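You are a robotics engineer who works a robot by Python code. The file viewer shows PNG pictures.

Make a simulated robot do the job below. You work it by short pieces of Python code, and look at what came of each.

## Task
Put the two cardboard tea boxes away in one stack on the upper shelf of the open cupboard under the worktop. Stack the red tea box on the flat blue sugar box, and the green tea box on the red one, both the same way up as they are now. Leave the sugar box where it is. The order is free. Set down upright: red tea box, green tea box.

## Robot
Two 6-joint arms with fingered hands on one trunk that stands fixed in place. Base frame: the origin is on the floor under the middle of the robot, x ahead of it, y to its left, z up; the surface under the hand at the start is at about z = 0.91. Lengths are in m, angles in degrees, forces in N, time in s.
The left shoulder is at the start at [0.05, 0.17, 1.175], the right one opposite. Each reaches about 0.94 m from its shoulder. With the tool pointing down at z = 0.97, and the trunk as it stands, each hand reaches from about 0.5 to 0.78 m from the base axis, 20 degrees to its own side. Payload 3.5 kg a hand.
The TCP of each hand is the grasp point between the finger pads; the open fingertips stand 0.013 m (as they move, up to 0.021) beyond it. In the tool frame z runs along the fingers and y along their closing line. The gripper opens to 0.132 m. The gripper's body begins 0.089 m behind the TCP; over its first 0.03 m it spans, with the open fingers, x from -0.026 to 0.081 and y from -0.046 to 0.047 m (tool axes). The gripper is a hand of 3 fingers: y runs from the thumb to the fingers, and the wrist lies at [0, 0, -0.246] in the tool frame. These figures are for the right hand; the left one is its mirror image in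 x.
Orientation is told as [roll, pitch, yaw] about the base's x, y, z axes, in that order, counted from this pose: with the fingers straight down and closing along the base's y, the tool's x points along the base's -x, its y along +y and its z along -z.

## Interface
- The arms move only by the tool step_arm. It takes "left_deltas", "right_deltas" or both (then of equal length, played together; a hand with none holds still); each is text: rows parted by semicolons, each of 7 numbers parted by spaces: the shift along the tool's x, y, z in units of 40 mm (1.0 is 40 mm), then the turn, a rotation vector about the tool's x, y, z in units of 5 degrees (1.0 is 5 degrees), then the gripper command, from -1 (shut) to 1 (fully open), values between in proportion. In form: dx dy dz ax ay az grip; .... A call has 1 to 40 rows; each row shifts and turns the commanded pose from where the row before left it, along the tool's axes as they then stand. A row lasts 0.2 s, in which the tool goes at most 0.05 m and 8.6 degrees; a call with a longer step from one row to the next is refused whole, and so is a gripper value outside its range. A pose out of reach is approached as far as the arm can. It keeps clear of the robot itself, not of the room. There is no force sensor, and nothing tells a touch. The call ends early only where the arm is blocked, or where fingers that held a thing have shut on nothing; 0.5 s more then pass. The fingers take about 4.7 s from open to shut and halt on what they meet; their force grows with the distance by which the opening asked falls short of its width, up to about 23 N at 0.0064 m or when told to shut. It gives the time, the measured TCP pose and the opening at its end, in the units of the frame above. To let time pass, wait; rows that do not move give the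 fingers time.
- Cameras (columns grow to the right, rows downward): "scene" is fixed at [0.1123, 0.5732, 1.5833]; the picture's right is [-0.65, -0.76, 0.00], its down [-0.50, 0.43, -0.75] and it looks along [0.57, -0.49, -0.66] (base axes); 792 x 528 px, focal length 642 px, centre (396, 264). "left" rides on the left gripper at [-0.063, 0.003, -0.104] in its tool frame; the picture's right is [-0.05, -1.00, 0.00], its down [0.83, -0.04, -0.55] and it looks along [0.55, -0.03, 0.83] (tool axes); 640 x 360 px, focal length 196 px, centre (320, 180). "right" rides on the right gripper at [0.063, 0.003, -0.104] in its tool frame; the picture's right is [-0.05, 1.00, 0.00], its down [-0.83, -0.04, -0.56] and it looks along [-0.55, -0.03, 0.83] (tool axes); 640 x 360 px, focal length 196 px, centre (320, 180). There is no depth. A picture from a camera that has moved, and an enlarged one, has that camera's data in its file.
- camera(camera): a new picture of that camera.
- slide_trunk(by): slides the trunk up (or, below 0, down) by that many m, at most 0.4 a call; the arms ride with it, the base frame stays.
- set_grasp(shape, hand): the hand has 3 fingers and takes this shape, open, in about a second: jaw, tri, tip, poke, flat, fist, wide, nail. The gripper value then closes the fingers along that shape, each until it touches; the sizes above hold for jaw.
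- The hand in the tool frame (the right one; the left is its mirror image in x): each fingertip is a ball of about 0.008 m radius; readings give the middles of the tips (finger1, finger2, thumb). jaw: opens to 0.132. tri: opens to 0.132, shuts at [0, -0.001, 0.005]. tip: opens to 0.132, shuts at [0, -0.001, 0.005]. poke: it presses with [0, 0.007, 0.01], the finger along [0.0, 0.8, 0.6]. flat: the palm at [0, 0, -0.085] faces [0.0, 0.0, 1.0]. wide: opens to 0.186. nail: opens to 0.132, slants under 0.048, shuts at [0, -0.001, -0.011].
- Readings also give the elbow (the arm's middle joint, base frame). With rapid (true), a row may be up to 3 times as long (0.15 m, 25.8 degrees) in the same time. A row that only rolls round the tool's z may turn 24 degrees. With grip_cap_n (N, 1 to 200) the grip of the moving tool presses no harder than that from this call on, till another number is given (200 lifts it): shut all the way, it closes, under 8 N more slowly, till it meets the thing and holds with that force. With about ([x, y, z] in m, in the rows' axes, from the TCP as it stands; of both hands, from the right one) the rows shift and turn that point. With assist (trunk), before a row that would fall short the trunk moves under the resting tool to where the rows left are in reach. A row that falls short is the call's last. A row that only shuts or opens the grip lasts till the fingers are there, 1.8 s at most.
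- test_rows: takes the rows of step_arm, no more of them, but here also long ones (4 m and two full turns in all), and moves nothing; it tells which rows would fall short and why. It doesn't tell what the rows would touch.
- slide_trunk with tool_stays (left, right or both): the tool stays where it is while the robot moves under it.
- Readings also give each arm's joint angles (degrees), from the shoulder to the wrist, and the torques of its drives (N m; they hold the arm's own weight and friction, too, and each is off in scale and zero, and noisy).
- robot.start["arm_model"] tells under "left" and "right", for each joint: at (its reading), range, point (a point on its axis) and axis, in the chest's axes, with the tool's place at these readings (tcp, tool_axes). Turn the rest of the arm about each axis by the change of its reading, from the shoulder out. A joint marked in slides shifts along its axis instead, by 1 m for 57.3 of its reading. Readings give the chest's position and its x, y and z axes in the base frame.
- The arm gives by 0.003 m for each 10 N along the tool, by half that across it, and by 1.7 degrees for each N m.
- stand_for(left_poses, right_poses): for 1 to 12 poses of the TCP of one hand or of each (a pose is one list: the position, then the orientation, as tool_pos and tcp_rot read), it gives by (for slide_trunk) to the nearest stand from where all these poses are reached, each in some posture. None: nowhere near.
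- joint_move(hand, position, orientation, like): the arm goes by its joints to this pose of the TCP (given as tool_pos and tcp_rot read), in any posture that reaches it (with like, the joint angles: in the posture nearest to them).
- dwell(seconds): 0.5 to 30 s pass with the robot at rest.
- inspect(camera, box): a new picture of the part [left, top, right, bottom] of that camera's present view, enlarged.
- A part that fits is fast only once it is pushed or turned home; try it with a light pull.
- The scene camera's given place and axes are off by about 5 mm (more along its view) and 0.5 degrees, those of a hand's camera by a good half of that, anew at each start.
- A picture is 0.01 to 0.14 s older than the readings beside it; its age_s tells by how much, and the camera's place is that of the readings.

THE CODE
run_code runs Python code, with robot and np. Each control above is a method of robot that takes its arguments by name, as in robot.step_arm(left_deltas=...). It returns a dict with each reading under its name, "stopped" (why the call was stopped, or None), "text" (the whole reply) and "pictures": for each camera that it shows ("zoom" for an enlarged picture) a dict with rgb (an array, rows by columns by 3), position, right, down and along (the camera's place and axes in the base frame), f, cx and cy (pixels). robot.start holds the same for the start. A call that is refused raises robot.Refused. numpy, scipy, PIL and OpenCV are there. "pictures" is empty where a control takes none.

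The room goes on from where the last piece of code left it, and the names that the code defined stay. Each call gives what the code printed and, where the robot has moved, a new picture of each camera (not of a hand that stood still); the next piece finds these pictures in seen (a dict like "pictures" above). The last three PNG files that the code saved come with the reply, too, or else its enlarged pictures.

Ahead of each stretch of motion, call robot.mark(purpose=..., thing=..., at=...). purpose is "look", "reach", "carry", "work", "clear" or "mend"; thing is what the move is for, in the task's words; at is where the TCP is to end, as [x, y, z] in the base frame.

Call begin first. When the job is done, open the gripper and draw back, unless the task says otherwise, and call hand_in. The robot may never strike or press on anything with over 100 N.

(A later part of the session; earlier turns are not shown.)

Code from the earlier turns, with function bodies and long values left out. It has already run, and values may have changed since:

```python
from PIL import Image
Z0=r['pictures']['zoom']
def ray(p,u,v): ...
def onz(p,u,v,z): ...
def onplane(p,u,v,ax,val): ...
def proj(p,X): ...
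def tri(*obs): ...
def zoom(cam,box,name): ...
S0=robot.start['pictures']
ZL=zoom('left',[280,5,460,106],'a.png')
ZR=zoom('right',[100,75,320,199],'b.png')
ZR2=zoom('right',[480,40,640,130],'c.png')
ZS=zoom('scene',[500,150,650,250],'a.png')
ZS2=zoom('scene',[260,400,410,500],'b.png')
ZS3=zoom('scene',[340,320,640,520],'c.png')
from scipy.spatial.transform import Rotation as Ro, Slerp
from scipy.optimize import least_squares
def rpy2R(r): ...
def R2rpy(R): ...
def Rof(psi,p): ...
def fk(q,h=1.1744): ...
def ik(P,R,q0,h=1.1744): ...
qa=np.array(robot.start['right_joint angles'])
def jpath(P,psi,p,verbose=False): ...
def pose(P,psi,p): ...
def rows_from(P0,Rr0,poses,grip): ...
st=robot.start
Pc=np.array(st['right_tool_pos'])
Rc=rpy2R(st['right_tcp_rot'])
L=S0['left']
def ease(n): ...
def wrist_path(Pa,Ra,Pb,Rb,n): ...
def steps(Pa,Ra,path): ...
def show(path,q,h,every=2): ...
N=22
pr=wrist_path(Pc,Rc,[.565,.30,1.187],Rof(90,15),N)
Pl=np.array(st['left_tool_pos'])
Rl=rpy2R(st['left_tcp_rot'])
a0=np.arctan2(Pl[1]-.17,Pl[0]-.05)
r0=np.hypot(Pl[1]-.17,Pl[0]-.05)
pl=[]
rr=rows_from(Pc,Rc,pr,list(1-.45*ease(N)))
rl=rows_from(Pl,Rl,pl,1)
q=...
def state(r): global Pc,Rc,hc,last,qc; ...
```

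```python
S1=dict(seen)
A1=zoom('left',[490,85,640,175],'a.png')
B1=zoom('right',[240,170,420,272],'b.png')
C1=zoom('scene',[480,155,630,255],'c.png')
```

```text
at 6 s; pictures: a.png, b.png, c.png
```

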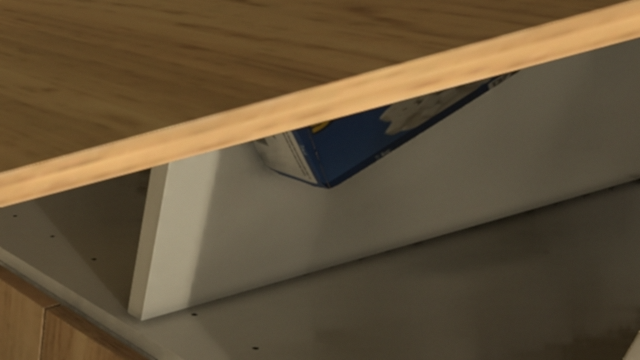

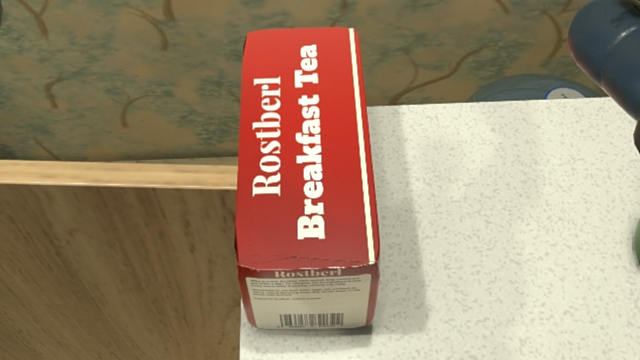

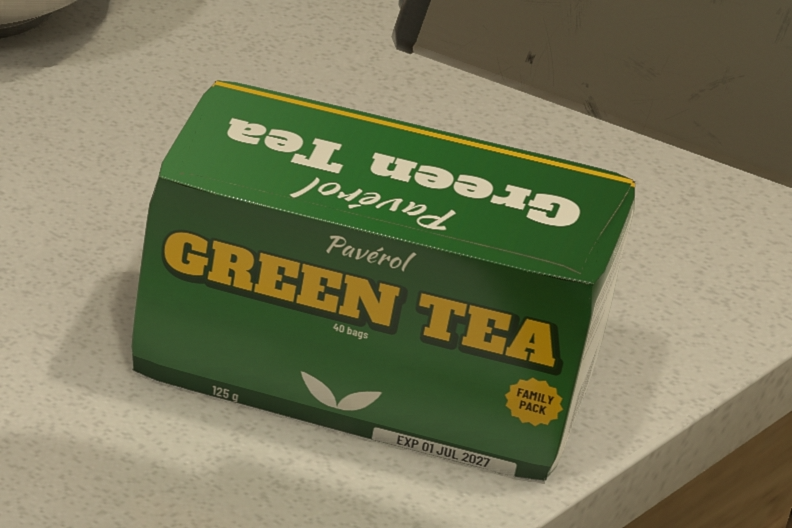

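```python
for p in (Z0,ZS,ZS2,ZS3,C1,S0['scene'],S1['scene']): p['cam']='scene'
for p in (ZL,A1,S0['left'],S1['left']): p['cam']='left'
for p in (ZR,ZR2,B1,S0['right'],S1['right']): p['cam']='right'
OBS={
'r_stripe_far':[(Z0,51,233),(ZL,126,91),(B1,351,29)],
'r_stripe_near':[(Z0,317,77),(ZL,496,121),(ZR2,428,340),(B1,372,262)],
'r_top_fl':[(Z0,114,322),(ZL,118,271),(B1,247,32)],
'r_top_fr':[(Z0,388,151),(ZL,448,293),(ZR2,568,138),(B1,238,264)],
'r_bot_fr':[(Z0,406,255),(ZR2,303,116),(B1,251,327)],
'r_bot_br':[(ZR2,210,285),(B1,372,325)],
'g_top_nr':[(C1,634,184),(ZR,114,142)],
'g_top_nl':[(C1,594,284),(ZR,206,80)],
'g_top_fl':[(C1,160,177),(ZR,412,311)],
'g_top_fr':[(C1,216,83),(ZR,330,350)],
'g_bot_nl':[(C1,547,480),(ZR,297,47)],
'g_bot_fl':[(C1,133,370),(ZR,450,247)],
's_bot_nl':[(ZS2,437,487),(A1,328,188)],
's_bot_nr':[(ZS2,567,224),(A1,266,166)],
'shelf':[(ZS3,287,299),(A1,141,320)],
'hole1':[(ZS3,254,257),(A1,194,314)],
'hole2':[(ZS3,257,203),(A1,255,348)],
'hole_a':[(ZS3,248,353),(A1,94,259)],
'hole_b':[(ZS3,246,398),(A1,52,236)],
}
ZFIX={'r_bot_fr':.91,'r_bot_br':.91,'g_bot_nl':.91,'g_bot_fl':.91}
KNOWN=[(S1['scene'],349,256,Pc+Rc@[0.0002,-.0599,.0037]),(S1['scene'],277,193,Pc+Rc@[.012,.0599,.0049]),(S1['scene'],284,207,Pc+Rc@[-.0126,.0607,.005]),(S0['scene'],554.3,145.5,np.array([.5567,-.0794,1.135]))]
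CI={'scene':0,'right':1,'left':2};CAL=np.zeros(18)
def fix(p,cal=None):
    c=(CAL if cal is None else cal)[6*CI[p['cam']]:][:6]
    M=np.stack([p['right'],p['down'],p['along']],1);M2=M@Ro.from_rotvec(c[3:]).as_matrix()
    return dict(position=p['position']+M@c[:3],right=M2[:,0],down=M2[:,1],along=M2[:,2],f=p['f'],cx=p['cx'],cy=p['cy'])
def BA():
    global CAL,PT
    names=list(OBS);X0=np.concatenate([tri(*OBS[n])[0] for n in names])
    sig=np.r_[[.005,.005,.008],[.0087]*3,[.003]*3,[.005]*3,[.003]*3,[.005]*3]
    def f(x):
        cal=x[:18];X=x[18:].reshape(-1,3);r=list(cal/sig)
        for n,Xi in zip(names,X):
            for p,u,v in OBS[n]:
                r+=list((proj(fix(p,cal),Xi)-[u,v])/p['f']/(.001 if p['cam']=='scene' else .003))
            if n in ZFIX: r.append((Xi[2]-ZFIX[n])/.005)
        for p,u,v,Xi in KNOWN: r+=list((proj(fix(p,cal),Xi)-[u,v])/p['f']/.003)
        return np.array(r)
    s=least_squares(f,np.r_[CAL,X0],loss='soft_l1');CAL=s.x[:18];PT=dict(zip(names,s.x[18:].reshape(-1,3)))
    print(CAL.reshape(3,6),s.cost)
    for n in names: print(n,PT[n],tri(*[(fix(p),u,v) for p,u,v in OBS[n]])[1])
BA()
print('door top',[onz(fix(S1['right']),u,v,.88) for u,v in[(151,214),(300,222)]],onz(fix(S1['left']),422,150,.88))
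print('worktop edge',onz(fix(S1['right']),305,345,.91),onz(fix(S1['scene']),500,323,.91))
```

```text
[[ 0.0014 -0.0021  0.0016  0.0024 -0.008   0.0041]
 [-0.0002 -0.0008  0.0036  0.0023 -0.0012 -0.0045]
 [ 0.0015  0.0012 -0.0034 -0.0012  0.0031 -0.0013]] 30.272500436063336
r_stripe_far [0.5932 0.4731 0.9872] [0.0002, 0.0002, 0.0001]
r_stripe_near [0.592  0.3402 0.9879] [0.0003, 0.0003, 0.0004, 0.0004]
r_top_fl [0.5361 0.4737 0.9882] [0.0002, 0.0003, 0.0005]
r_top_fr [0.5351 0.3404 0.9875] [0.0006, 0.0003, 0.0007, 0.0004]
r_bot_fr [0.5341 0.3397 0.9118] [0.0006, 0.0007, 0.0002]
r_bot_br [0.5949 0.3394 0.912 ] [0.0004, 0.0004]
g_top_nr [ 0.5648 -0.2417  0.9854] [0.0004, 0.0004]
g_top_nl [ 0.5402 -0.1868  0.9867] [0.0002, 0.0002]
g_top_fl [ 0.661  -0.1308  0.9876] [0.0, 0.0]
g_top_fr [ 0.6855 -0.1845  0.9872] [0.0, 0.0]
g_bot_nl [ 0.5397 -0.1856  0.9122] [0.0003, 0.0003]
g_bot_fl [ 0.6632 -0.1326  0.9104] [0.0, 0.0]
s_bot_nl [0.5567 0.309  0.6844] [0.0138, 0.0138]
s_bot_nr [0.7048 0.1561 0.4957] [0.0012, 0.0012]
shelf [0.611  0.0255 0.5063] [0.0002, 0.0002]
hole1 [0.6473 0.0261 0.5205] [0.0004, 0.0004]
hole2 [0.6476 0.0257 0.5853] [0.0001, 0.0001]
hole_a [0.6492 0.0249 0.3886] [0.0002, 0.0002]
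hole_b [0.6483 0.0254 0.3239] [0.0004, 0.0004]
door top [array([0.1362, 0.4779, 0.88  ]), array([0.5051, 0.4411, 0.88  ])] [0.1272 0.4775 0.88  ]
worktop edge [0.5283 0.2265 0.91  ] [0.5111 0.0446 0.91  ]
at 6 s; pictures: none, as the robot has not moved
```

```python
del OBS['s_bot_nl'];OBS['s_top_nr']=[(ZS2,558,150),(A1,328,188)];OBS['s_bot_nr']=[(ZS2,567,224),(A1,270,168)]
BA()
F=fix(ZS2);zs=PT['shelf'][2];zt=PT['s_top_nr'][2]
a=onz(F,437,487,zs);b=onz(F,567,224,zs);c=onz(F,140,377,zs)
print(a,b,c,np.linalg.norm(a-b),np.degrees(np.arctan2(*(c-a)[1::-1])),np.degrees(np.arctan2(*(b-a)[1::-1])),onplane(F,429,402,0,a[0]),onz(F,429,402,zt))
e=onz(fix(A1),520,71,zt);print(e,np.linalg.norm(e-PT['s_top_nr']),np.degrees(np.arctan2(*(e-PT['s_top_nr'])[1::-1])))
F3=fix(ZS3);yw=PT['shelf'][1]
print('wall front',onplane(F3,325,80,1,yw),onplane(F3,280,527,1,yw))
print('worktop edge',[onz(fix(S1['scene']),u,v,.91) for u,v in[(230,497),(461,340),(660,203)]])
A2=zoom('left',[440,130,640,330],'a.png');A2['cam']='left'
C2=zoom('scene',[440,220,740,480],'b.png');C2['cam']='scene'
```

```text
[[-0.0001 -0.0024  0.0005  0.0016 -0.0061  0.0054]
 [-0.0005 -0.0013  0.0029  0.0032 -0.0012 -0.0026]
 [ 0.001   0.0016 -0.0033 -0.0005  0.0023 -0.0004]] 6.41082690684458
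r_stripe_far [0.593  0.4737 0.9878] [0.0002, 0.0002, 0.0002]
r_stripe_near [0.5917 0.3407 0.988 ] [0.0002, 0.0004, 0.0004, 0.0004]
r_top_fl [0.5359 0.4744 0.9888] [0.0002, 0.0003, 0.0005]
r_top_fr [0.5347 0.341  0.9877] [0.0006, 0.0004, 0.0007, 0.0004]
r_bot_fr [0.5336 0.3403 0.912 ] [0.0005, 0.0007, 0.0003]
r_bot_br [0.5944 0.3399 0.912 ] [0.0004, 0.0004]
g_top_nr [ 0.5635 -0.2422  0.9848] [0.0004, 0.0004]
g_top_nl [ 0.539  -0.1871  0.9862] [0.0002, 0.0002]
g_top_fl [ 0.66   -0.1312  0.9872] [0.0, 0.0]
g_top_fr [ 0.6844 -0.1849  0.9869] [0.0, 0.0]
g_bot_nl [ 0.5384 -0.1858  0.9118] [0.0003, 0.0003]
g_bot_fl [ 0.662  -0.1328  0.9101] [0.0, 0.0]
s_bot_nr [0.6984 0.1598 0.5048] [0.0007, 0.0007]
shelf [0.6092 0.0261 0.5067] [0.0004, 0.0004]
hole1 [0.6456 0.0266 0.5208] [0.0001, 0.0001]
hole2 [0.6459 0.026  0.5854] [0.0002, 0.0002]
hole_a [0.6471 0.0257 0.3895] [0.0, 0.0]
hole_b [0.6461 0.0264 0.3251] [0.0002, 0.0002]
s_top_nr [0.6928 0.1651 0.5626] [0.0001, 0.0001]
[0.6444 0.2592 0.5067] [0.6971 0.1603 0.5067] [0.7466 0.3138 0.5067] 0.11205239937320666 28.08178346688653 -61.9659035330831 [0.6444 0.2584 0.5603] [0.6432 0.2591 0.5626]
[0.8091 0.2219 0.5626] 0.12942508533418595 26.017755226982487
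wall front [0.5919 0.0261 0.7659] [0.5968 0.0261 0.1809]
worktop edge [array([0.5245, 0.4766, 0.91  ]), array([0.5234, 0.1109, 0.91  ]), array([ 0.5248, -0.3889,  0.91  ])]
at 6 s; pictures: a.png, b.png
```

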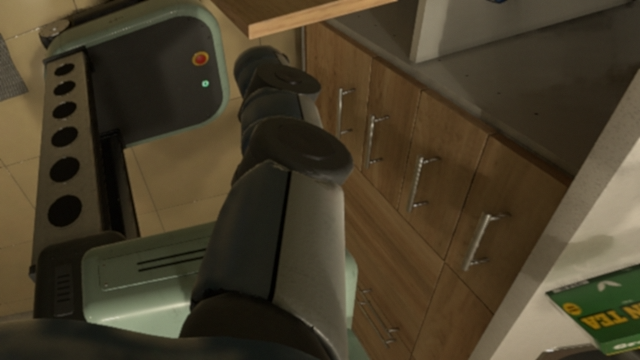

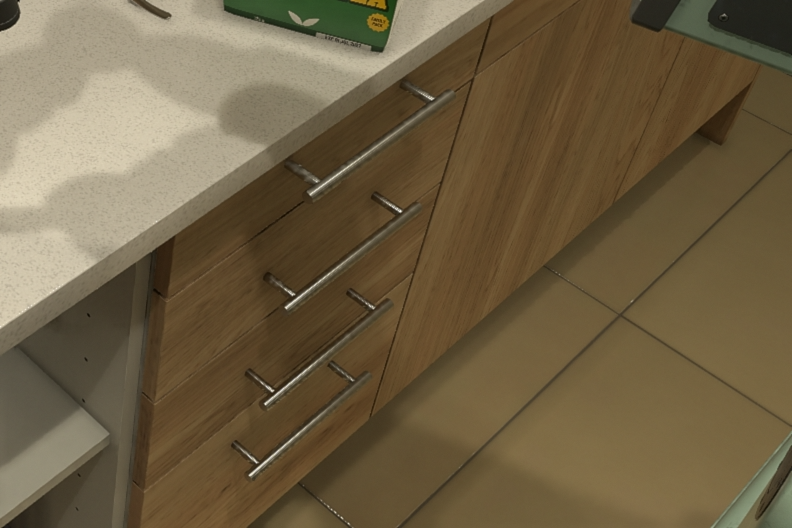

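```python
state(robot.slide_trunk(by=-0.14))
```

```text
clock: 7.9
left_tool_pos: [-0.0158, 0.636, 0.9694]
left_tcp_rot: [0.0, -0.2, 65.1]
left_width: 0.1317
left_shape: jaw
left_fingertips: [[-0.0123, 0.0741, 0.0049], [0.0121, 0.0733, 0.0054], [-0.0003, -0.0751, 0.0046]]
left_joint angles: [98.1, 111.0, 0.0, 4.6, 0.1, -110.8, 57.1]
left_joint torques: [0.11, 10.42, -0.29, 8.86, 0.05, 0.21, -0.03]
left_elbow: [-0.0021, 0.5403, 1.183]
right_tool_pos: [0.5644, 0.2981, 1.0494]
right_tcp_rot: [-0.6, 75.1, -90.6]
right_width: 0.1029
right_shape: jaw
right_fingertips: [[0.012, 0.0599, 0.0049], [-0.0126, 0.0607, 0.005], [0.0002, -0.0599, 0.0037]]
right_joint angles: [-24.1, 97.6, 0.0, 8.5, 70.8, -69.1, 14.6]
right_joint torques: [0.64, 12.11, -0.61, 2.77, 1.38, 0.2, -0.13]
right_elbow: [0.474, 0.0222, 1.0992]
trunk travel left (down, up): [-0.52, 0.19]
chest position: [0.0001, -0.0003, 1.0372]
chest axes: [[1.0, 0.0, 0.0004], [0.0, 1.0, -0.0008], [-0.0004, 0.0008, 1.0]]
at 8 s; pictures: scene, right, left
```

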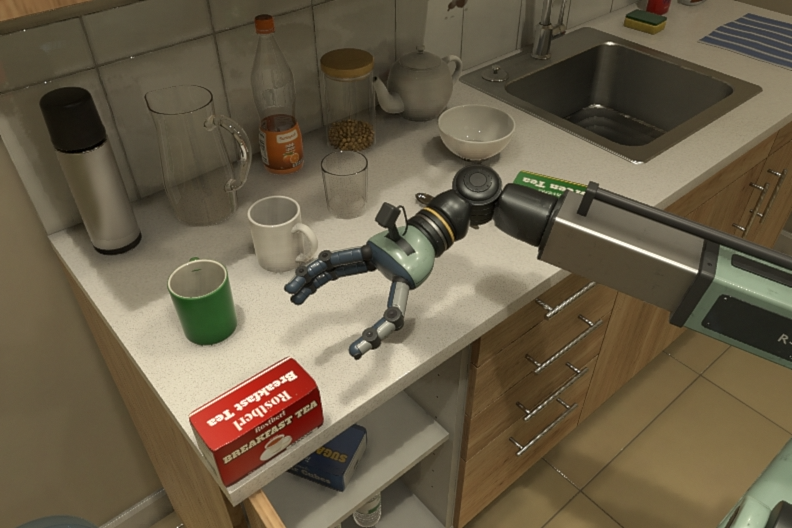

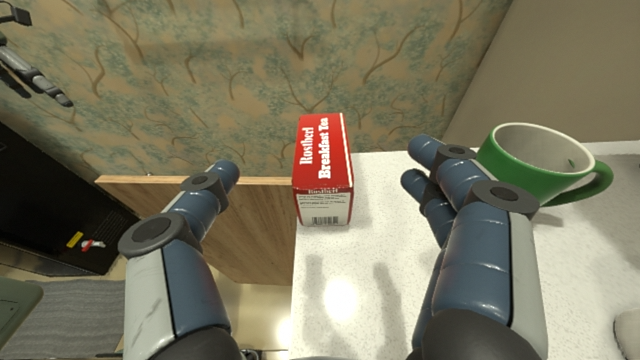

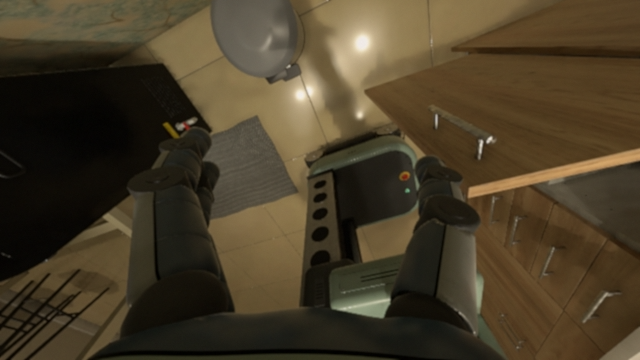

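```python
from PIL import ImageDraw
from scipy.interpolate import CubicSpline, PchipInterpolator
def zoomc(cam,box,name,pts=()):
    p=zoom(cam,box,name);p['cam']=cam
    im=Image.fromarray(p['rgb']);d=ImageDraw.Draw(im)
    for X in pts:
        u,v=proj(fix(p),X);d.ellipse([u-2,v-2,u+2,v+2],outline=(0,255,255))
    im.save(name);return p
B2=zoomc('right',[210,105,440,235],'a.png',[PT[k] for k in PT if k[0]=='r'])
def bez(ctrl,n):
    out=[]
    for s in ease(n):
        c=np.array(ctrl,float)
        while len(c)>1: c=c[:-1]*(1-s)+c[1:]*s
        out.append(c[0])
    return out
def curve(ctrl,Ra,Rb,n):
    sl=Slerp([0,1],Ro.from_matrix([Ra,Rb]));return [(P,sl(min(s,1)).as_matrix()) for P,s in zip(bez(ctrl,n),ease(n))]
G=np.array([.565,.386,.950]);RG=Rof(89.5,19)
path=curve([Pc,G-.07*RG[:,2],G],Rc,RG,8);print(steps(Pc,Rc,path));show(path,qc,hc)
rr=rows_from(Pc,Rc,path,.55);print(robot.test_rows(right_deltas=rr)['text'])
```

```text
(np.float64(0.0248), np.float64(0.76))
1 [0.564 0.306 1.027] [0.564 0.069 1.093] [-25.   95.5   0.    8.6  70.7 -67.7  13. ]
3 [0.565 0.331 0.986] [0.564 0.096 1.058] [-27.4  92.    0.    9.1  70.1 -64.3  10.9]
5 [0.565 0.366 0.958] [0.563 0.133 1.036] [-30.6  89.8   0.   10.1  68.9 -60.6  10.6]
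7 [0.565 0.386 0.95 ] [0.563 0.153 1.03 ] [-32.3  89.3   0.   10.7  68.1 -58.9  11.1]
every row is in reach
right fingertips at the last pose, as now bent (base frame): [[0.625, 0.396, 0.959], [0.625, 0.388, 0.936], [0.505, 0.392, 0.948]]
at 8 s; pictures: scene, a.png
```

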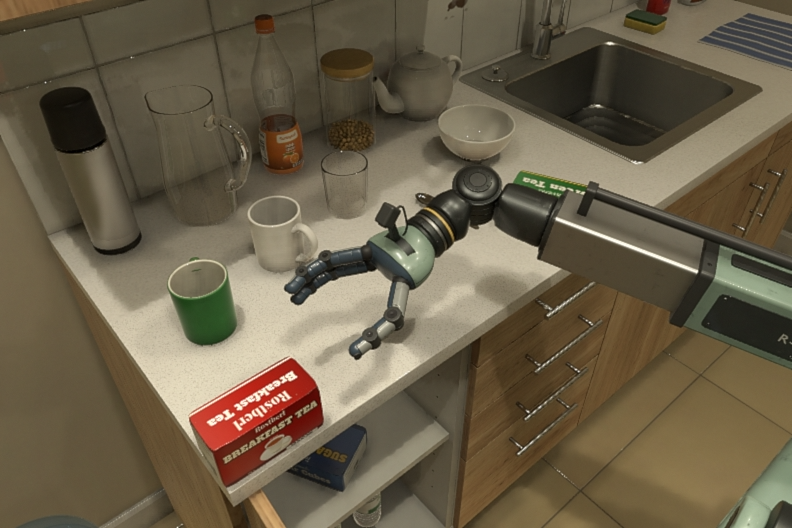

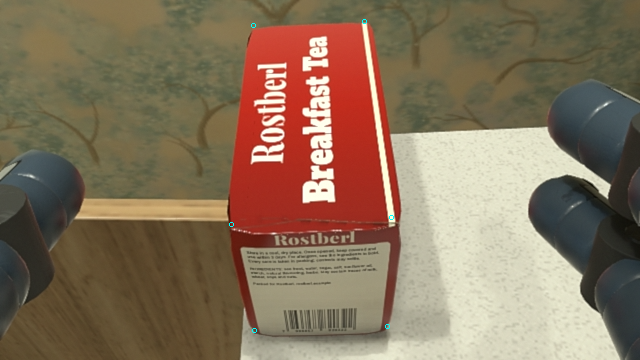

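```python
robot.mark(purpose='reach',thing='red tea box',at=G.tolist())
state(robot.step_arm(right_deltas=rr+'; 0 0 0 0 0 0 -1; 0 0 0 0 0 0 -1',grip_cap_n=12))
```

```text
clock: 12.3
left_tool_pos: [-0.016, 0.6342, 0.969]
left_tcp_rot: [0.1, -0.2, 65.1]
left_width: 0.1317
left_shape: jaw
left_fingertips: [[-0.0123, 0.0741, 0.0049], [0.0121, 0.0733, 0.0054], [-0.0003, -0.0751, 0.0046]]
left_joint angles: [98.1, 110.9, 0.0, 4.6, 0.0, -110.7, 57.1]
left_joint torques: [0.23, 10.95, -0.32, 9.03, 0.02, 0.14, -0.08]
left_elbow: [-0.0021, 0.5402, 1.1815]
right_tool_pos: [0.5655, 0.387, 0.9498]
right_tcp_rot: [0.0, 71.0, -90.3]
right_width: 0.0599
right_shape: jaw
right_fingertips: [[0.0117, 0.0362, 0.0044], [-0.0129, 0.0358, 0.0046], [-0.0007, -0.0406, 0.004]]
right_joint angles: [-32.2, 89.3, 0.0, 10.7, 68.3, -59.2, 10.9]
right_joint torques: [0.59, 13.61, -0.78, 0.72, 1.22, 0.0, -0.14]
right_elbow: [0.4779, 0.1026, 1.0338]
right joints allow a turn about the tool's z of: [160.0, -180.0]
trunk travel left (down, up): [-0.52, 0.19]
chest position: [0.0001, -0.0002, 1.0372]
chest axes: [[1.0, 0.0, 0.0004], [0.0, 1.0, -0.001], [-0.0004, 0.001, 1.0]]
at 12 s; pictures: scene, right
```

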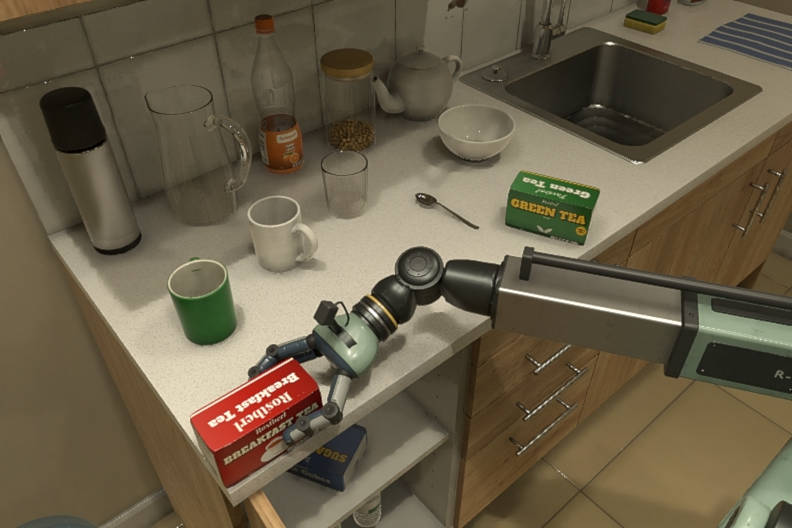

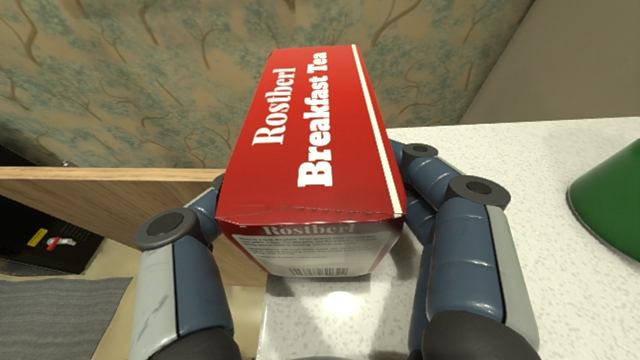

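```python
Hg=seen['right'];Hg['cam']='right';Pg,Rg=Pc.copy(),Rc.copy()
print([onz(fix(Hg),u,v,.988) for u,v in[(276,49),(354,45),(399,214),(218,218)]])
O=np.array([.416,.308,.975]);RO=Rof(87,19)
path=curve([Pc,Pc+[0,0,.04],Pc+[-.03,-.02,.045],O],Pc is None or Rc,RO,11);print(steps(Pc,Rc,path));show(path,qc,hc,1)
rr=rows_from(Pc,Rc,path,-1);t=robot.test_rows(right_deltas=rr)['text'];print(t)
if 'every row' in t:
    robot.mark(purpose='carry',thing='red tea box',at=[.729,.242,.602])
    state(robot.step_arm(right_deltas=rr))
```

```text
[array([0.5346, 0.4756, 0.988 ]), array([0.5912, 0.474 , 0.988 ]), array([0.588 , 0.3391, 0.988 ]), array([0.5325, 0.3401, 0.988 ])]
(np.float64(0.0319), np.float64(0.37))
0 [0.565 0.387 0.953] [0.564 0.154 1.033] [-32.3  89.5   0.   10.7  68.  -59.1  11.3]
1 [0.565 0.387 0.959] [0.563 0.154 1.04 ] [-32.3  90.2   0.   10.7  67.6 -59.2  12.1]
2 [0.562 0.385 0.968] [0.559 0.152 1.048] [-32.4  91.    0.   10.4  67.1 -59.2  13.1]
3 [0.556 0.381 0.977] [0.551 0.149 1.057] [-32.5  91.8   0.   10.   66.5 -59.2  14.2]
4 [0.544 0.374 0.983] [0.538 0.142 1.063] [-32.6  92.5   0.    9.1  66.  -59.   15.1]
5 [0.526 0.364 0.986] [0.518 0.132 1.066] [-32.9  92.9   0.    7.9  65.6 -58.6  15.8]
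6 [0.501 0.351 0.986] [0.492 0.119 1.066] [-33.2  93.    0.    6.2  65.3 -58.   16.3]
7 [0.473 0.337 0.983] [0.463 0.104 1.063] [-33.7  92.9   0.    4.3  65.1 -57.3  16.6]
8 [0.445 0.323 0.98 ] [0.434 0.09  1.06 ] [-34.2  92.7   0.    2.5  65.  -56.5  16.7]
9 [0.424 0.312 0.976] [0.412 0.08  1.056] [-34.7  92.4   0.    1.2  65.  -55.8  16.8]
10 [0.416 0.308 0.975] [0.404 0.076 1.055] [-34.9  92.3   0.    0.6  64.9 -55.5  16.8]
every row is in reach
right fingertips at the last pose, as now bent (base frame): [[0.452, 0.316, 0.984], [0.451, 0.308, 0.961], [0.374, 0.315, 0.973]]
clock: 15.0
left_tool_pos: [-0.016, 0.6341, 0.969]
left_tcp_rot: [0.1, -0.2, 65.1]
left_width: 0.1317
left_shape: jaw
left_fingertips: [[-0.0123, 0.0741, 0.0049], [0.0121, 0.0733, 0.0054], [-0.0003, -0.0751, 0.0046]]
left_joint angles: [98.0, 110.9, 0.0, 4.6, 0.0, -110.7, 57.1]
left_joint torques: [0.06, 10.98, -0.37, 9.12, 0.04, 0.13, -0.08]
left_elbow: [-0.0021, 0.5402, 1.1815]
right_tool_pos: [0.4168, 0.3078, 0.9761]
right_tcp_rot: [-0.2, 70.7, -93.2]
right_width: 0.06
right_shape: jaw
right_fingertips: [[0.0117, 0.0362, 0.0044], [-0.0129, 0.0358, 0.0046], [-0.0007, -0.0406, 0.004]]
right_joint angles: [-34.6, 92.5, 0.0, 0.6, 64.7, -55.9, 17.1]
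right_joint torques: [-0.18, 10.0, -0.57, 1.7, 1.46, 0.19, -0.11]
right_elbow: [0.3219, 0.0196, 1.0524]
right joints allow a turn about the tool's z of: [150.0, -190.0]
trunk travel left (down, up): [-0.52, 0.19]
chest position: [-0.0001, -0.0003, 1.0372]
chest axes: [[1.0, 0.0, 0.0006], [0.0, 1.0, -0.0009], [-0.0006, 0.0009, 1.0]]
at 15 s; pictures: scene, right
```

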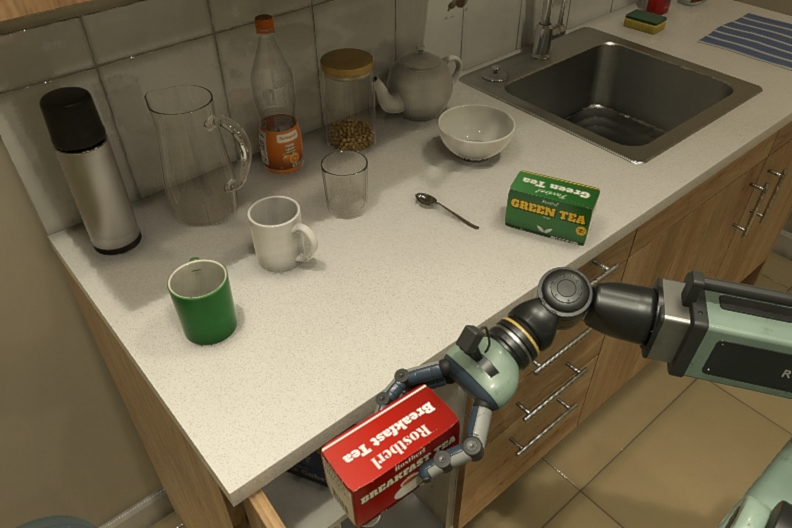

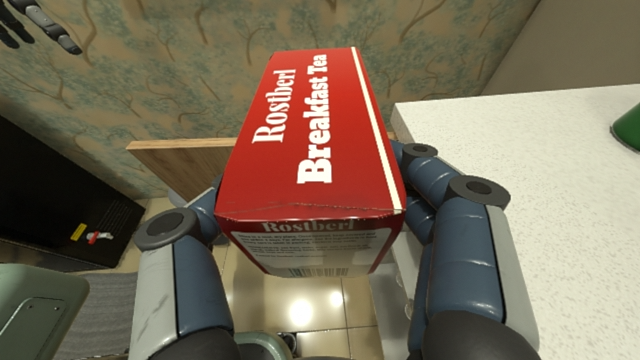

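```python
S2=dict(seen)
state(robot.slide_trunk(by=-0.33))
```

```text
clock: 19.5
left_tool_pos: [-0.0162, 0.6344, 0.6406]
left_tcp_rot: [0.1, -0.2, 65.1]
left_width: 0.1317
left_shape: jaw
left_fingertips: [[-0.0123, 0.0741, 0.0049], [0.0121, 0.0733, 0.0054], [-0.0003, -0.0751, 0.0046]]
left_joint angles: [98.1, 111.5, 0.0, 4.7, 0.0, -111.3, 57.1]
left_joint torques: [0.13, 10.68, -0.18, 8.93, 0.03, 0.17, -0.03]
left_elbow: [-0.0042, 0.5398, 0.8504]
right_tool_pos: [0.4183, 0.3081, 0.6448]
right_tcp_rot: [-0.2, 70.7, -93.2]
right_width: 0.06
right_shape: jaw
right_fingertips: [[0.0117, 0.0362, 0.0044], [-0.0129, 0.0358, 0.0046], [-0.0007, -0.0406, 0.004]]
right_joint angles: [-34.6, 93.1, 0.0, 0.7, 64.3, -56.2, 17.7]
right_joint torques: [-0.04, 9.83, -0.81, 2.05, 1.47, 0.33, -0.11]
right_elbow: [0.3226, 0.0173, 0.7215]
trunk travel left (down, up): [-0.19, 0.52]
chest position: [-0.0004, 0.0015, 0.7023]
chest axes: [[1.0, 0.0, 0.0005], [0.0, 1.0, -0.0009], [-0.0005, 0.0009, 1.0]]
at 19 s; pictures: scene, right, left
```

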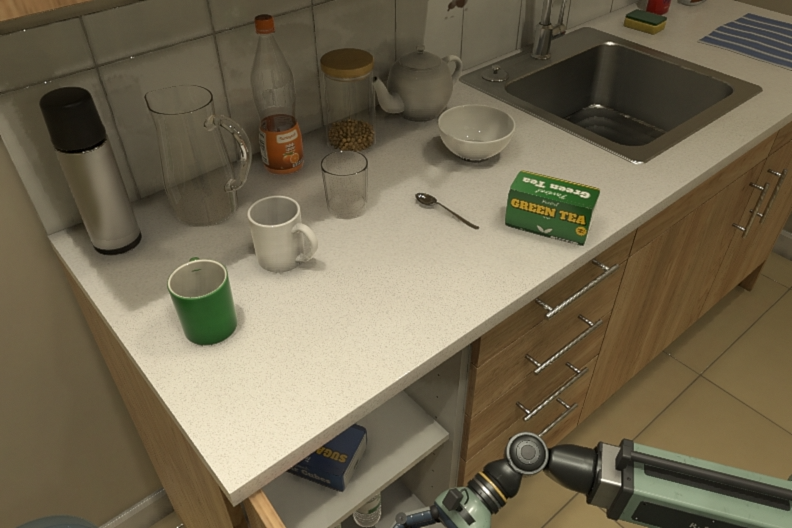

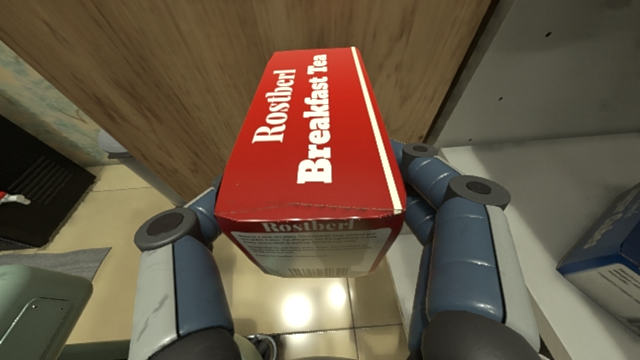

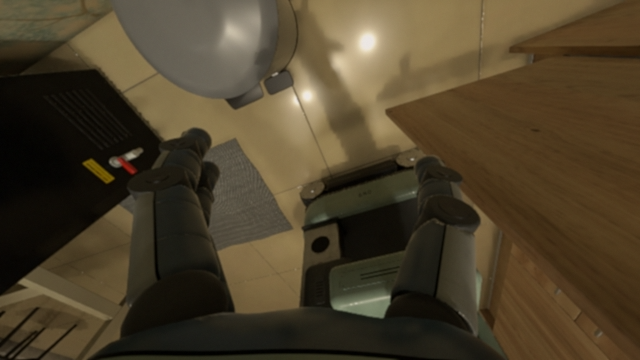

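```python
S3=dict(seen)
B3=zoomc('right',[420,180,640,340],'a.png',[a,[.644,.2588,.5615]])
C3=zoomc('scene',[265,410,397,498],'b.png')
for n in ('a.png','b.png'):
    im=np.array(Image.open(n)).astype(float);Image.fromarray((255*(im/255)**.6).astype('uint8')).save(n)
```

```text
at 19 s; pictures: a.png, b.png
```

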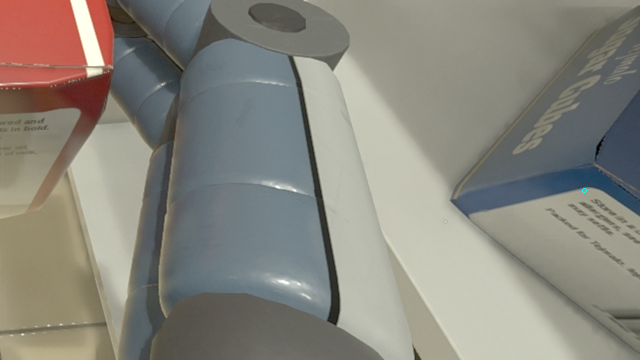

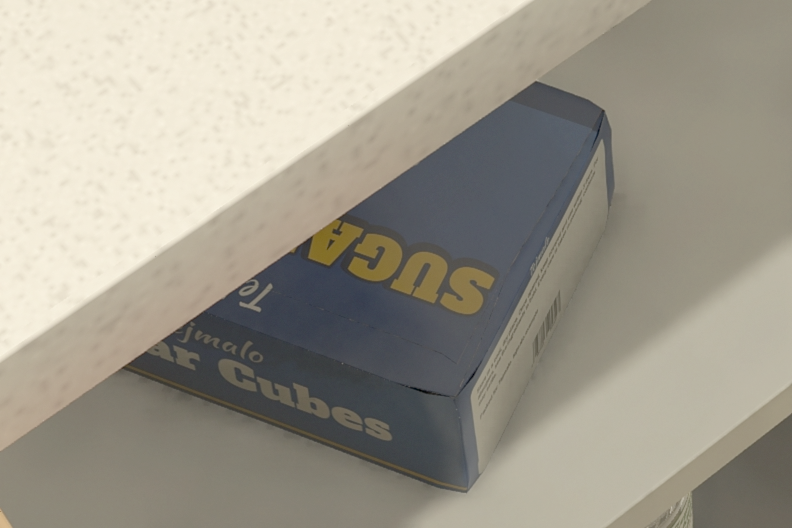

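```python
OBS['s_bot_nl']=[(C3,468,492),(B3,451,200)]
OBS['s_top_nl']=[(C3,457,397),(B3,595,163)]
print(tri((fix(C3),468,492),(fix(B3),451,200)),tri((fix(C3),457,397),(fix(B3),595,163)))
OBS['r_stripe_far'].append((B2,364,22));OBS['r_stripe_near'].append((B2,391,222));OBS['r_top_fr'].append((B2,231,226));OBS['r_bot_fr'].append((B2,254,333));OBS['r_bot_br'].append((B2,388,330))
S2['right']['cam']='right';S3['right']['cam']='right'
OBS['wt_corner']=[(Z0,159,441),(S2['right'],394.5,103.5)];ZFIX['wt_corner']=.91
BA()
```

```text
(array([0.6351, 0.2644, 0.5252]), [0.0005, 0.0005]) (array([0.6355, 0.264 , 0.5771]), [0.0004, 0.0004])
[[ 0.0003 -0.0023 -0.0013  0.0014 -0.0062  0.0045]
 [-0.0003 -0.0023  0.0024  0.0009 -0.0025 -0.0031]
 [ 0.0006  0.0019 -0.0033 -0.0008  0.002  -0.0008]] 8.195385915376075
r_stripe_far [0.5926 0.4743 0.9875] [0.0004, 0.0002, 0.0001, 0.0003]
r_stripe_near [0.5914 0.3409 0.9871] [0.0002, 0.0004, 0.0005, 0.0003, 0.0004]
r_top_fl [0.5354 0.475  0.9882] [0.0001, 0.0004, 0.0005]
r_top_fr [0.5343 0.3412 0.987 ] [0.0007, 0.0003, 0.0009, 0.0004, 0.0002]
r_bot_fr [0.5332 0.3403 0.911 ] [0.0005, 0.0009, 0.0004, 0.0004]
r_bot_br [0.5944 0.3395 0.9115] [0.0006, 0.0003, 0.0006]
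g_top_nr [ 0.5629 -0.2424  0.9853] [0.0004, 0.0004]
g_top_nl [ 0.5384 -0.1873  0.9866] [0.0002, 0.0002]
g_top_fl [ 0.6599 -0.1318  0.987 ] [0.0, 0.0]
g_top_fr [ 0.6846 -0.186   0.9864] [0.0, 0.0]
g_bot_nl [ 0.538  -0.1863  0.9117] [0.0003, 0.0003]
g_bot_fl [ 0.662  -0.1335  0.9097] [0.0001, 0.0001]
s_bot_nr [0.697  0.1604 0.5054] [0.0007, 0.0007]
shelf [0.6079 0.0265 0.5073] [0.0004, 0.0004]
hole1 [0.6443 0.027  0.5213] [0.0001, 0.0001]
hole2 [0.6448 0.0263 0.5857] [0.0002, 0.0002]
hole_a [0.6457 0.0262 0.3902] [0.0, 0.0]
hole_b [0.6445 0.027  0.326 ] [0.0003, 0.0003]
s_top_nr [0.6914 0.1656 0.563 ] [0.0, 0.0]
s_bot_nl [0.6333 0.2648 0.527 ] [0.0001, 0.0001]
s_top_nl [0.6337 0.2645 0.5789] [0.0001, 0.0001]
wt_corner [0.5249 0.4759 0.9102] [0.0002, 0.0002]
at 19 s; pictures: none, as the robot has not moved
```

```python
def wcurve(ctrl,n):
    # control rows: wrist x,y,z, psi, pitch
    out=[]
    for c in bez(ctrl,n):
        R=Rof(c[3],c[4]);out.append((c[:3]+.246*R[:,2],R))
    return out
def wp(P,psi,p): return np.r_[np.array(P)-.246*Rof(psi,p)[:,2],psi,p]
def here(): 
    z=Rc[:,2];return wp(Pc,np.degrees(np.arctan2(z[1],z[0])),-np.degrees(np.arcsin(z[2])))
print(here())
path=wcurve([here(),[.43,.088,.724,53,19]],8);print(steps(Pc,Rc,path));show(path,qc,hc)
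rr=rows_from(Pc,Rc,path,-1);t=robot.test_rows(right_deltas=rr)['text'];print(t)
if 'every row' in t:
    robot.mark(purpose='carry',thing='red tea box',at=[.715,.246,.618])
    state(robot.step_arm(right_deltas=rr))
```

```text
[ 0.4062  0.0762  0.7261 87.0119 19.2999]
(np.float64(0.0291), np.float64(6.24))
1 [0.443 0.308 0.645] [0.41  0.078 0.726] [-34.7  93.    0.    1.   62.3 -51.3  20.5]
3 [0.498 0.301 0.644] [0.418 0.082 0.725] [-34.5  92.8   0.    1.5  56.3 -41.3  28.4]
5 [0.548 0.284 0.644] [0.426 0.086 0.724] [-34.3  92.7   0.    2.   46.3 -32.1  40.1]
7 [0.57  0.274 0.644] [0.43  0.088 0.724] [-34.3  92.6   0.    2.3  39.6 -28.4  47.6]
every row is in reach
right fingertips at the last pose, as now bent (base frame): [[0.602, 0.259, 0.654], [0.597, 0.253, 0.632], [0.538, 0.302, 0.643]]
clock: 21.9
left_tool_pos: [-0.0152, 0.6351, 0.6401]
left_tcp_rot: [0.1, -0.2, 65.1]
left_width: 0.1317
left_shape: jaw
left_fingertips: [[-0.0123, 0.0741, 0.0049], [0.0121, 0.0733, 0.0054], [-0.0003, -0.0751, 0.0046]]
left_joint angles: [98.1, 111.4, 0.0, 4.7, 0.0, -111.2, 57.1]
left_joint torques: [0.23, 10.93, -0.43, 9.05, 0.03, 0.12, -0.09]
left_elbow: [-0.0008, 0.5414, 0.8506]
right_tool_pos: [0.5688, 0.2735, 0.6457]
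right_tcp_rot: [0.3, 71.1, -126.7]
right_width: 0.06
right_shape: jaw
right_fingertips: [[0.0117, 0.0362, 0.0044], [-0.0129, 0.0358, 0.0046], [-0.0007, -0.0406, 0.004]]
right_joint angles: [-34.2, 92.6, 0.0, 2.2, 39.8, -28.3, 47.5]
right_joint torques: [0.24, 11.5, -0.88, 1.92, 0.7, 1.02, -0.02]
right_elbow: [0.3468, 0.0312, 0.7239]
right joints allow a turn about the tool's z of: [120.0, -220.0]
trunk travel left (down, up): [-0.19, 0.52]
chest position: [-0.0003, 0.0015, 0.7024]
chest axes: [[1.0, 0.0, 0.0005], [0.0, 1.0, -0.0009], [-0.0005, 0.0009, 1.0]]
at 22 s; pictures: scene, right
```

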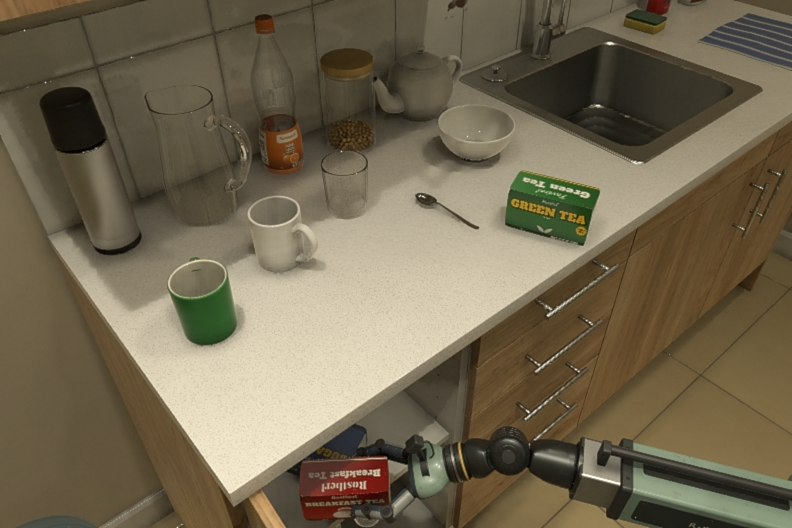

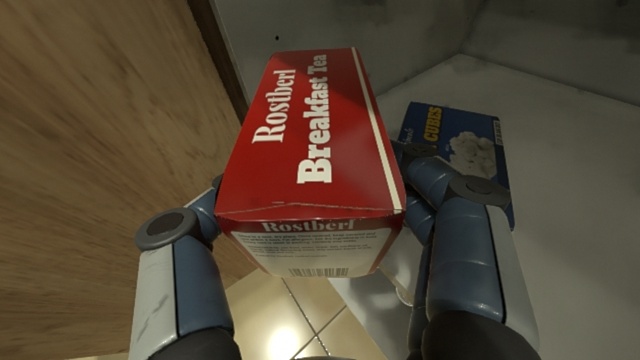

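```python
S4=dict(seen);S4['right']['cam']='right'
def bright(n,g=.6):
    im=np.array(Image.open(n)).astype(float);Image.fromarray((255*(im/255)**g).astype('uint8')).save(n)
B4=zoomc('right',[330,90,596,240],'a.png',[PT['s_top_nr']]);bright('a.png')
C4=zoomc('scene',[275,412,449,528],'b.png');bright('b.png',.8)
```

```text
at 22 s; pictures: a.png, b.png
```

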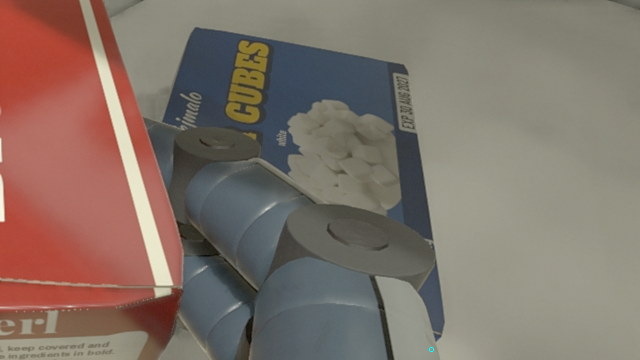

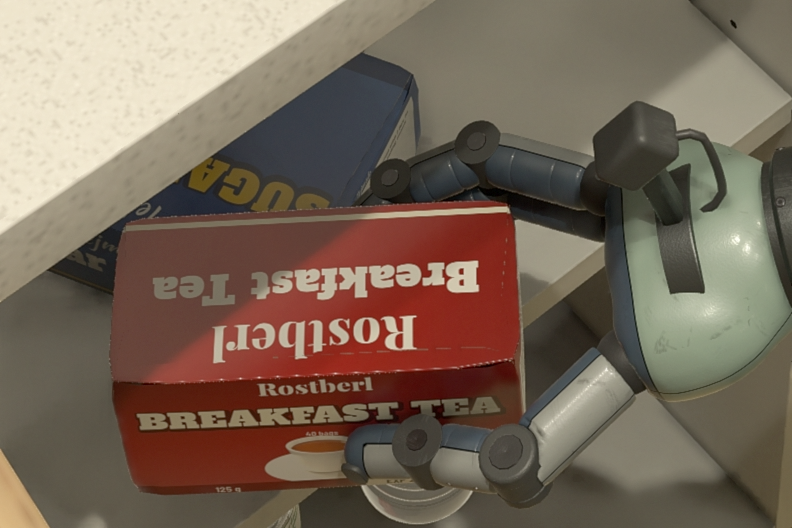

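```python
print('nr',tri((fix(C3),604,110),(fix(B4),443,333)))
OBS['s_top_nr']=[(C3,604,110),(A1,328,188),(B4,443,333)]
OBS['h_stripe_far']=[(C4,124,228),(S4['right'],353,47.5)]
OBS['h_stripe_near']=[(C4,509,210),(B4,163,290)]
OBS['h_top_fl']=[(C4,113,380),(S4['right'],274,52)]
OBS['h_top_fr']=[(C4,519,359),(S4['right'],216,216)]
BA()
for zt in (.574,.578,.582):
    Q=np.array([onz(fix(C3),457,397,zt),onz(fix(C3),604,110,zt),onz(fix(B4),407,65,zt),onz(fix(B4),193,26,zt)])
    print(zt,Q[:,:2].round(4).tolist(),Q.mean(0),[round(np.linalg.norm(Q[i]-Q[i-1]),4) for i in range(4)],[round(np.degrees(np.arctan2(*(Q[i]-Q[i-1])[1::-1])),1) for i in range(4)])
# red box model (origin: middle of base; x along its length)
Rb0=Ro.from_euler('z',89.5,degrees=True).as_matrix();Ob0=np.array([.5648,.4075,.9105])
MR={k:Rb0.T@(PT[k]-Ob0) for k in PT if k[:2]=='r_'};print(MR)
def pnp(M,obs,P0,yaw0):
    def f(x):
        R=Ro.from_euler('xyz',x[3:],degrees=True).as_matrix()
        return np.concatenate([(proj(fix(p),x[:3]+R@M[k])-[u,v])/p['f']/(.001 if p['cam']=='scene' else .004) for k,p,u,v in obs])
    s=least_squares(f,np.r_[P0,0,0,yaw0],loss='soft_l1');print('pnp',s.x,round(s.cost,2));return s.x
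ob=[('r_'+k[2:],p,u,v) for k in OBS if k[:2]=='h_' for p,u,v in OBS[k]]
xb=pnp(MR,ob,Pc-[0,0,.04],53)
xg=pnp(MR,[('r_top_fl',Hg,276,49),('r_stripe_far',Hg,354,45),('r_stripe_near',Hg,398,214),('r_top_fr',Hg,217,218)],Ob0,90)
```

```text
nr (array([0.6814, 0.172 , 0.5821]), [0.0013, 0.0013])
[[ 0.0025 -0.0005 -0.0014  0.0038 -0.0082  0.0052]
 [-0.0015 -0.0016  0.0022  0.0018 -0.0007 -0.0043]
 [-0.0011  0.0022 -0.0035 -0.0028  0.0081  0.0025]] 12.505148309459301
r_stripe_far [0.5919 0.4738 0.9878] [0.0003, 0.0002, 0.0003, 0.0001]
r_stripe_near [0.5907 0.3402 0.9877] [0.0005, 0.0004, 0.0006, 0.0003, 0.0008]
r_top_fl [0.5348 0.4745 0.9884] [0.0002, 0.0003, 0.0004]
r_top_fr [0.5337 0.3406 0.9875] [0.0006, 0.0002, 0.0007, 0.0004, 0.0002]
r_bot_fr [0.5327 0.3398 0.9115] [0.0003, 0.0008, 0.0003, 0.0006]
r_bot_br [0.5938 0.3389 0.912 ] [0.0006, 0.0005, 0.0007]
g_top_nr [ 0.5636 -0.2437  0.9849] [0.0005, 0.0005]
g_top_nl [ 0.539  -0.1887  0.9862] [0.0002, 0.0002]
g_top_fl [ 0.6602 -0.1323  0.9874] [0.0001, 0.0001]
g_top_fr [ 0.6846 -0.1861  0.9872] [0.0001, 0.0001]
g_bot_nl [ 0.5385 -0.1872  0.9117] [0.0002, 0.0002]
g_bot_fl [ 0.6623 -0.134   0.9101] [0.0001, 0.0001]
s_bot_nr [0.6893 0.1663 0.5226] [0.0007, 0.0007]
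shelf [0.6015 0.0347 0.5247] [0.0004, 0.0004]
hole1 [0.6372 0.0353 0.5388] [0.0001, 0.0001]
hole2 [0.6377 0.0344 0.6019] [0.0001, 0.0001]
hole_a [0.6384 0.0349 0.4108] [0.0, 0.0]
hole_b [0.6372 0.0359 0.3483] [0.0002, 0.0002]
s_top_nr [0.6853 0.1699 0.5783] [0.0006, 0.0002, 0.0008]
s_bot_nl [0.6346 0.2646 0.5256] [0.0005, 0.0005]
s_top_nl [0.6349 0.2643 0.5777] [0.0004, 0.0004]
wt_corner [0.5243 0.4754 0.9106] [0.0004, 0.0004]
h_stripe_far [0.642  0.3272 0.6816] [0.0004, 0.0004]
h_stripe_near [0.56   0.221  0.6818] [0.0003, 0.0003]
h_top_fl [0.5959 0.3625 0.6815] [0.0001, 0.0001]
h_top_fr [0.5142 0.2555 0.6826] [0.0005, 0.0005]
0.574 [[0.6374, 0.2625], [0.6868, 0.1693], [0.8386, 0.2464], [0.7869, 0.3454]] [0.7374 0.2559 0.574 ] [np.float64(0.1709), np.float64(0.1054), np.float64(0.1703), np.float64(0.1117)] [np.float64(-151.0), np.float64(-62.1), np.float64(26.9), np.float64(117.6)]
0.578 [[0.6353, 0.2637], [0.6845, 0.1709], [0.831, 0.2455], [0.7805, 0.3421]] [0.7328 0.2556 0.578 ] [np.float64(0.1649), np.float64(0.105), np.float64(0.1644), np.float64(0.109)] [np.float64(-151.6), np.float64(-62.1), np.float64(27.0), np.float64(117.6)]
0.582 [[0.6332, 0.2649], [0.6822, 0.1725], [0.8233, 0.2446], [0.774, 0.3388]] [0.7282 0.2552 0.582 ] [np.float64(0.159), np.float64(0.1046), np.float64(0.1584), np.float64(0.1063)] [np.float64(-152.3), np.float64(-62.1), np.float64(27.1), np.float64(117.6)]
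{'r_stripe_far': array([ 0.0665, -0.0265,  0.0773]), 'r_stripe_near': array([-0.067 , -0.0265,  0.0772]), 'r_top_fl': array([0.0667, 0.0306, 0.0779]), 'r_top_fr': array([-0.0672,  0.0305,  0.077 ]), 'r_bot_fr': array([-0.068 ,  0.0315,  0.001 ]), 'r_bot_br': array([-0.0683, -0.0296,  0.0015])}
pnp [ 0.5794  0.2892  0.6049 -0.4881  0.5344 52.3278] 2.22
pnp [ 0.5631  0.4078  0.9108 -0.5735 -0.4226 88.5909] 0.49
at 22 s; pictures: none, as the robot has not moved
```

```python
def tool_for(xb,Pt,yaw,lev=1.0):
    Rb=Ro.from_euler('xyz',[xb[3]*lev,xb[4]*lev,xb[5]],degrees=True).as_matrix();D=Ro.from_euler('z',yaw,degrees=True).as_matrix()@Rb.T
    return np.array(Pt)+D@(Pc-xb[:3]),D@Rc
SC=np.array([.7325,.2554,.578])
PT_,RT_=tool_for(xb,SC,27.7);print(PT_,R2rpy(RT_))
Rb=Ro.from_euler('xyz',xb[3:],degrees=True).as_matrix();inhand=(Rc.T@(xb[:3]-Pc),Rc.T@Rb)
E=PT_+[0,0,.005]
path=curve([Pc,[.66,.255,.648],E+[0,0,.022],E],Rc,RT_,12);print(steps(Pc,Rc,path));show(path,qc,hc,1)
rr=rows_from(Pc,Rc,path,-1);t=robot.test_rows(right_deltas=rr)['text'];print(t)
if 'every row' in t:
    robot.mark(purpose='carry',thing='red tea box',at=PT_.tolist())
    state(robot.step_arm(right_deltas=rr))
```

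```text
[0.7161 0.245  0.6186] [  -1.2205   71.6366 -152.771 ]
(np.float64(0.0239), np.float64(3.05))
0 [0.574 0.272 0.646] [0.432 0.088 0.725] [-34.1  92.8   0.    2.4  39.2 -28.3  48.1]
1 [0.588 0.27  0.646] [0.443 0.088 0.726] [-33.4  92.7   0.    2.9  38.2 -27.8  49.1]
2 [0.609 0.265 0.646] [0.457 0.089 0.726] [-32.6  92.7   0.    3.6  36.5 -27.   51.1]
3 [0.632 0.261 0.646] [0.472 0.092 0.725] [-31.9  92.6   0.    4.4  33.7 -25.8  54.2]
4 [0.656 0.256 0.646] [0.487 0.095 0.724] [-31.3  92.4   0.    5.2  29.7 -24.4  58.5]
5 [0.677 0.252 0.644] [0.5   0.1   0.722] [-31.1  92.1   0.    6.   24.3 -22.8  64.4]
6 [0.693 0.249 0.641] [0.509 0.107 0.719] [-31.2  91.7   0.    6.6  17.4 -21.3  71.8]
7 [0.705 0.247 0.637] [0.514 0.114 0.715] [-31.5  91.3   0.    7.1   9.2 -20.   80.5]
8 [0.712 0.246 0.633] [0.515 0.121 0.71 ] [-32.1  90.8   0.    7.3   0.6 -19.2  89.6]
9 [0.715 0.245 0.628] [0.514 0.127 0.706] [-32.8  90.3   0.    7.5  -7.2 -18.8  97.9]
10 [0.716 0.245 0.625] [0.512 0.132 0.702] [-33.3  89.9   0.    7.5 -12.6 -18.8 103.7]
11 [0.716 0.245 0.624] [0.511 0.134 0.701] [-33.5  89.8   0.    7.5 -14.7 -18.8 105.9]
every row is in reach
right fingertips at the last pose, as now bent (base frame): [[0.74, 0.217, 0.632], [0.733, 0.214, 0.609], [0.699, 0.283, 0.621]]
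clock: 24.7
left_tool_pos: [-0.0152, 0.6352, 0.64]
left_tcp_rot: [0.1, -0.2, 65.1]
left_width: 0.1317
left_shape: jaw
left_fingertips: [[-0.0123, 0.0741, 0.0049], [0.0121, 0.0733, 0.0054], [-0.0003, -0.0751, 0.0046]]
left_joint angles: [98.1, 111.4, 0.0, 4.7, 0.0, -111.2, 57.1]
left_joint torques: [0.23, 11.01, 0.1, 9.58, 0.04, 0.15, -0.07]
left_elbow: [-0.0008, 0.5414, 0.8506]
right_tool_pos: [0.7162, 0.2448, 0.6227]
right_tcp_rot: [-1.3, 71.6, -153.2]
right_width: 0.06
right_shape: jaw
right_fingertips: [[0.0117, 0.0362, 0.0044], [-0.0129, 0.0358, 0.0046], [-0.0007, -0.0406, 0.004]]
right_joint angles: [-33.5, 89.7, 0.0, 7.5, -15.8, -18.7, 107.1]
right_joint torques: [-0.14, 13.31, -0.93, 0.56, -0.07, 1.32, -0.08]
right_elbow: [0.4267, 0.0765, 0.7022]
right joints allow a turn about the tool's z of: [60.0, -280.0]
trunk travel left (down, up): [-0.19, 0.52]
chest position: [-0.0002, 0.0016, 0.7024]
chest axes: [[1.0, 0.0, 0.0003], [0.0, 1.0, -0.0009], [-0.0003, 0.0009, 1.0]]
at 25 s; pictures: scene, right
```

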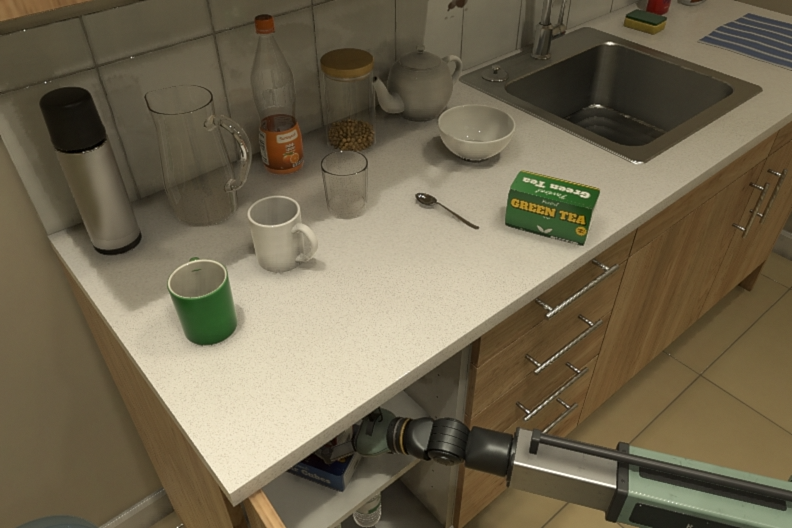

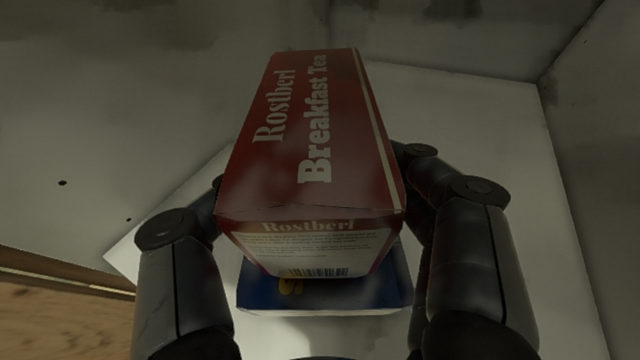

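```python
B5=zoomc('right',[215,205,435,329],'a.png',[PT['s_top_nl'],PT['s_top_nr']]+[Pc+Rc@(inhand[0]+inhand[1]@MR[k]) for k in MR]);bright('a.png')
C5=zoomc('scene',[275,412,407,500],'b.png');bright('b.png',.6)
print(Pc+Rc@inhand[0])
```

```text
[0.7326 0.2551 0.582 ]
at 25 s; pictures: a.png, b.png
```

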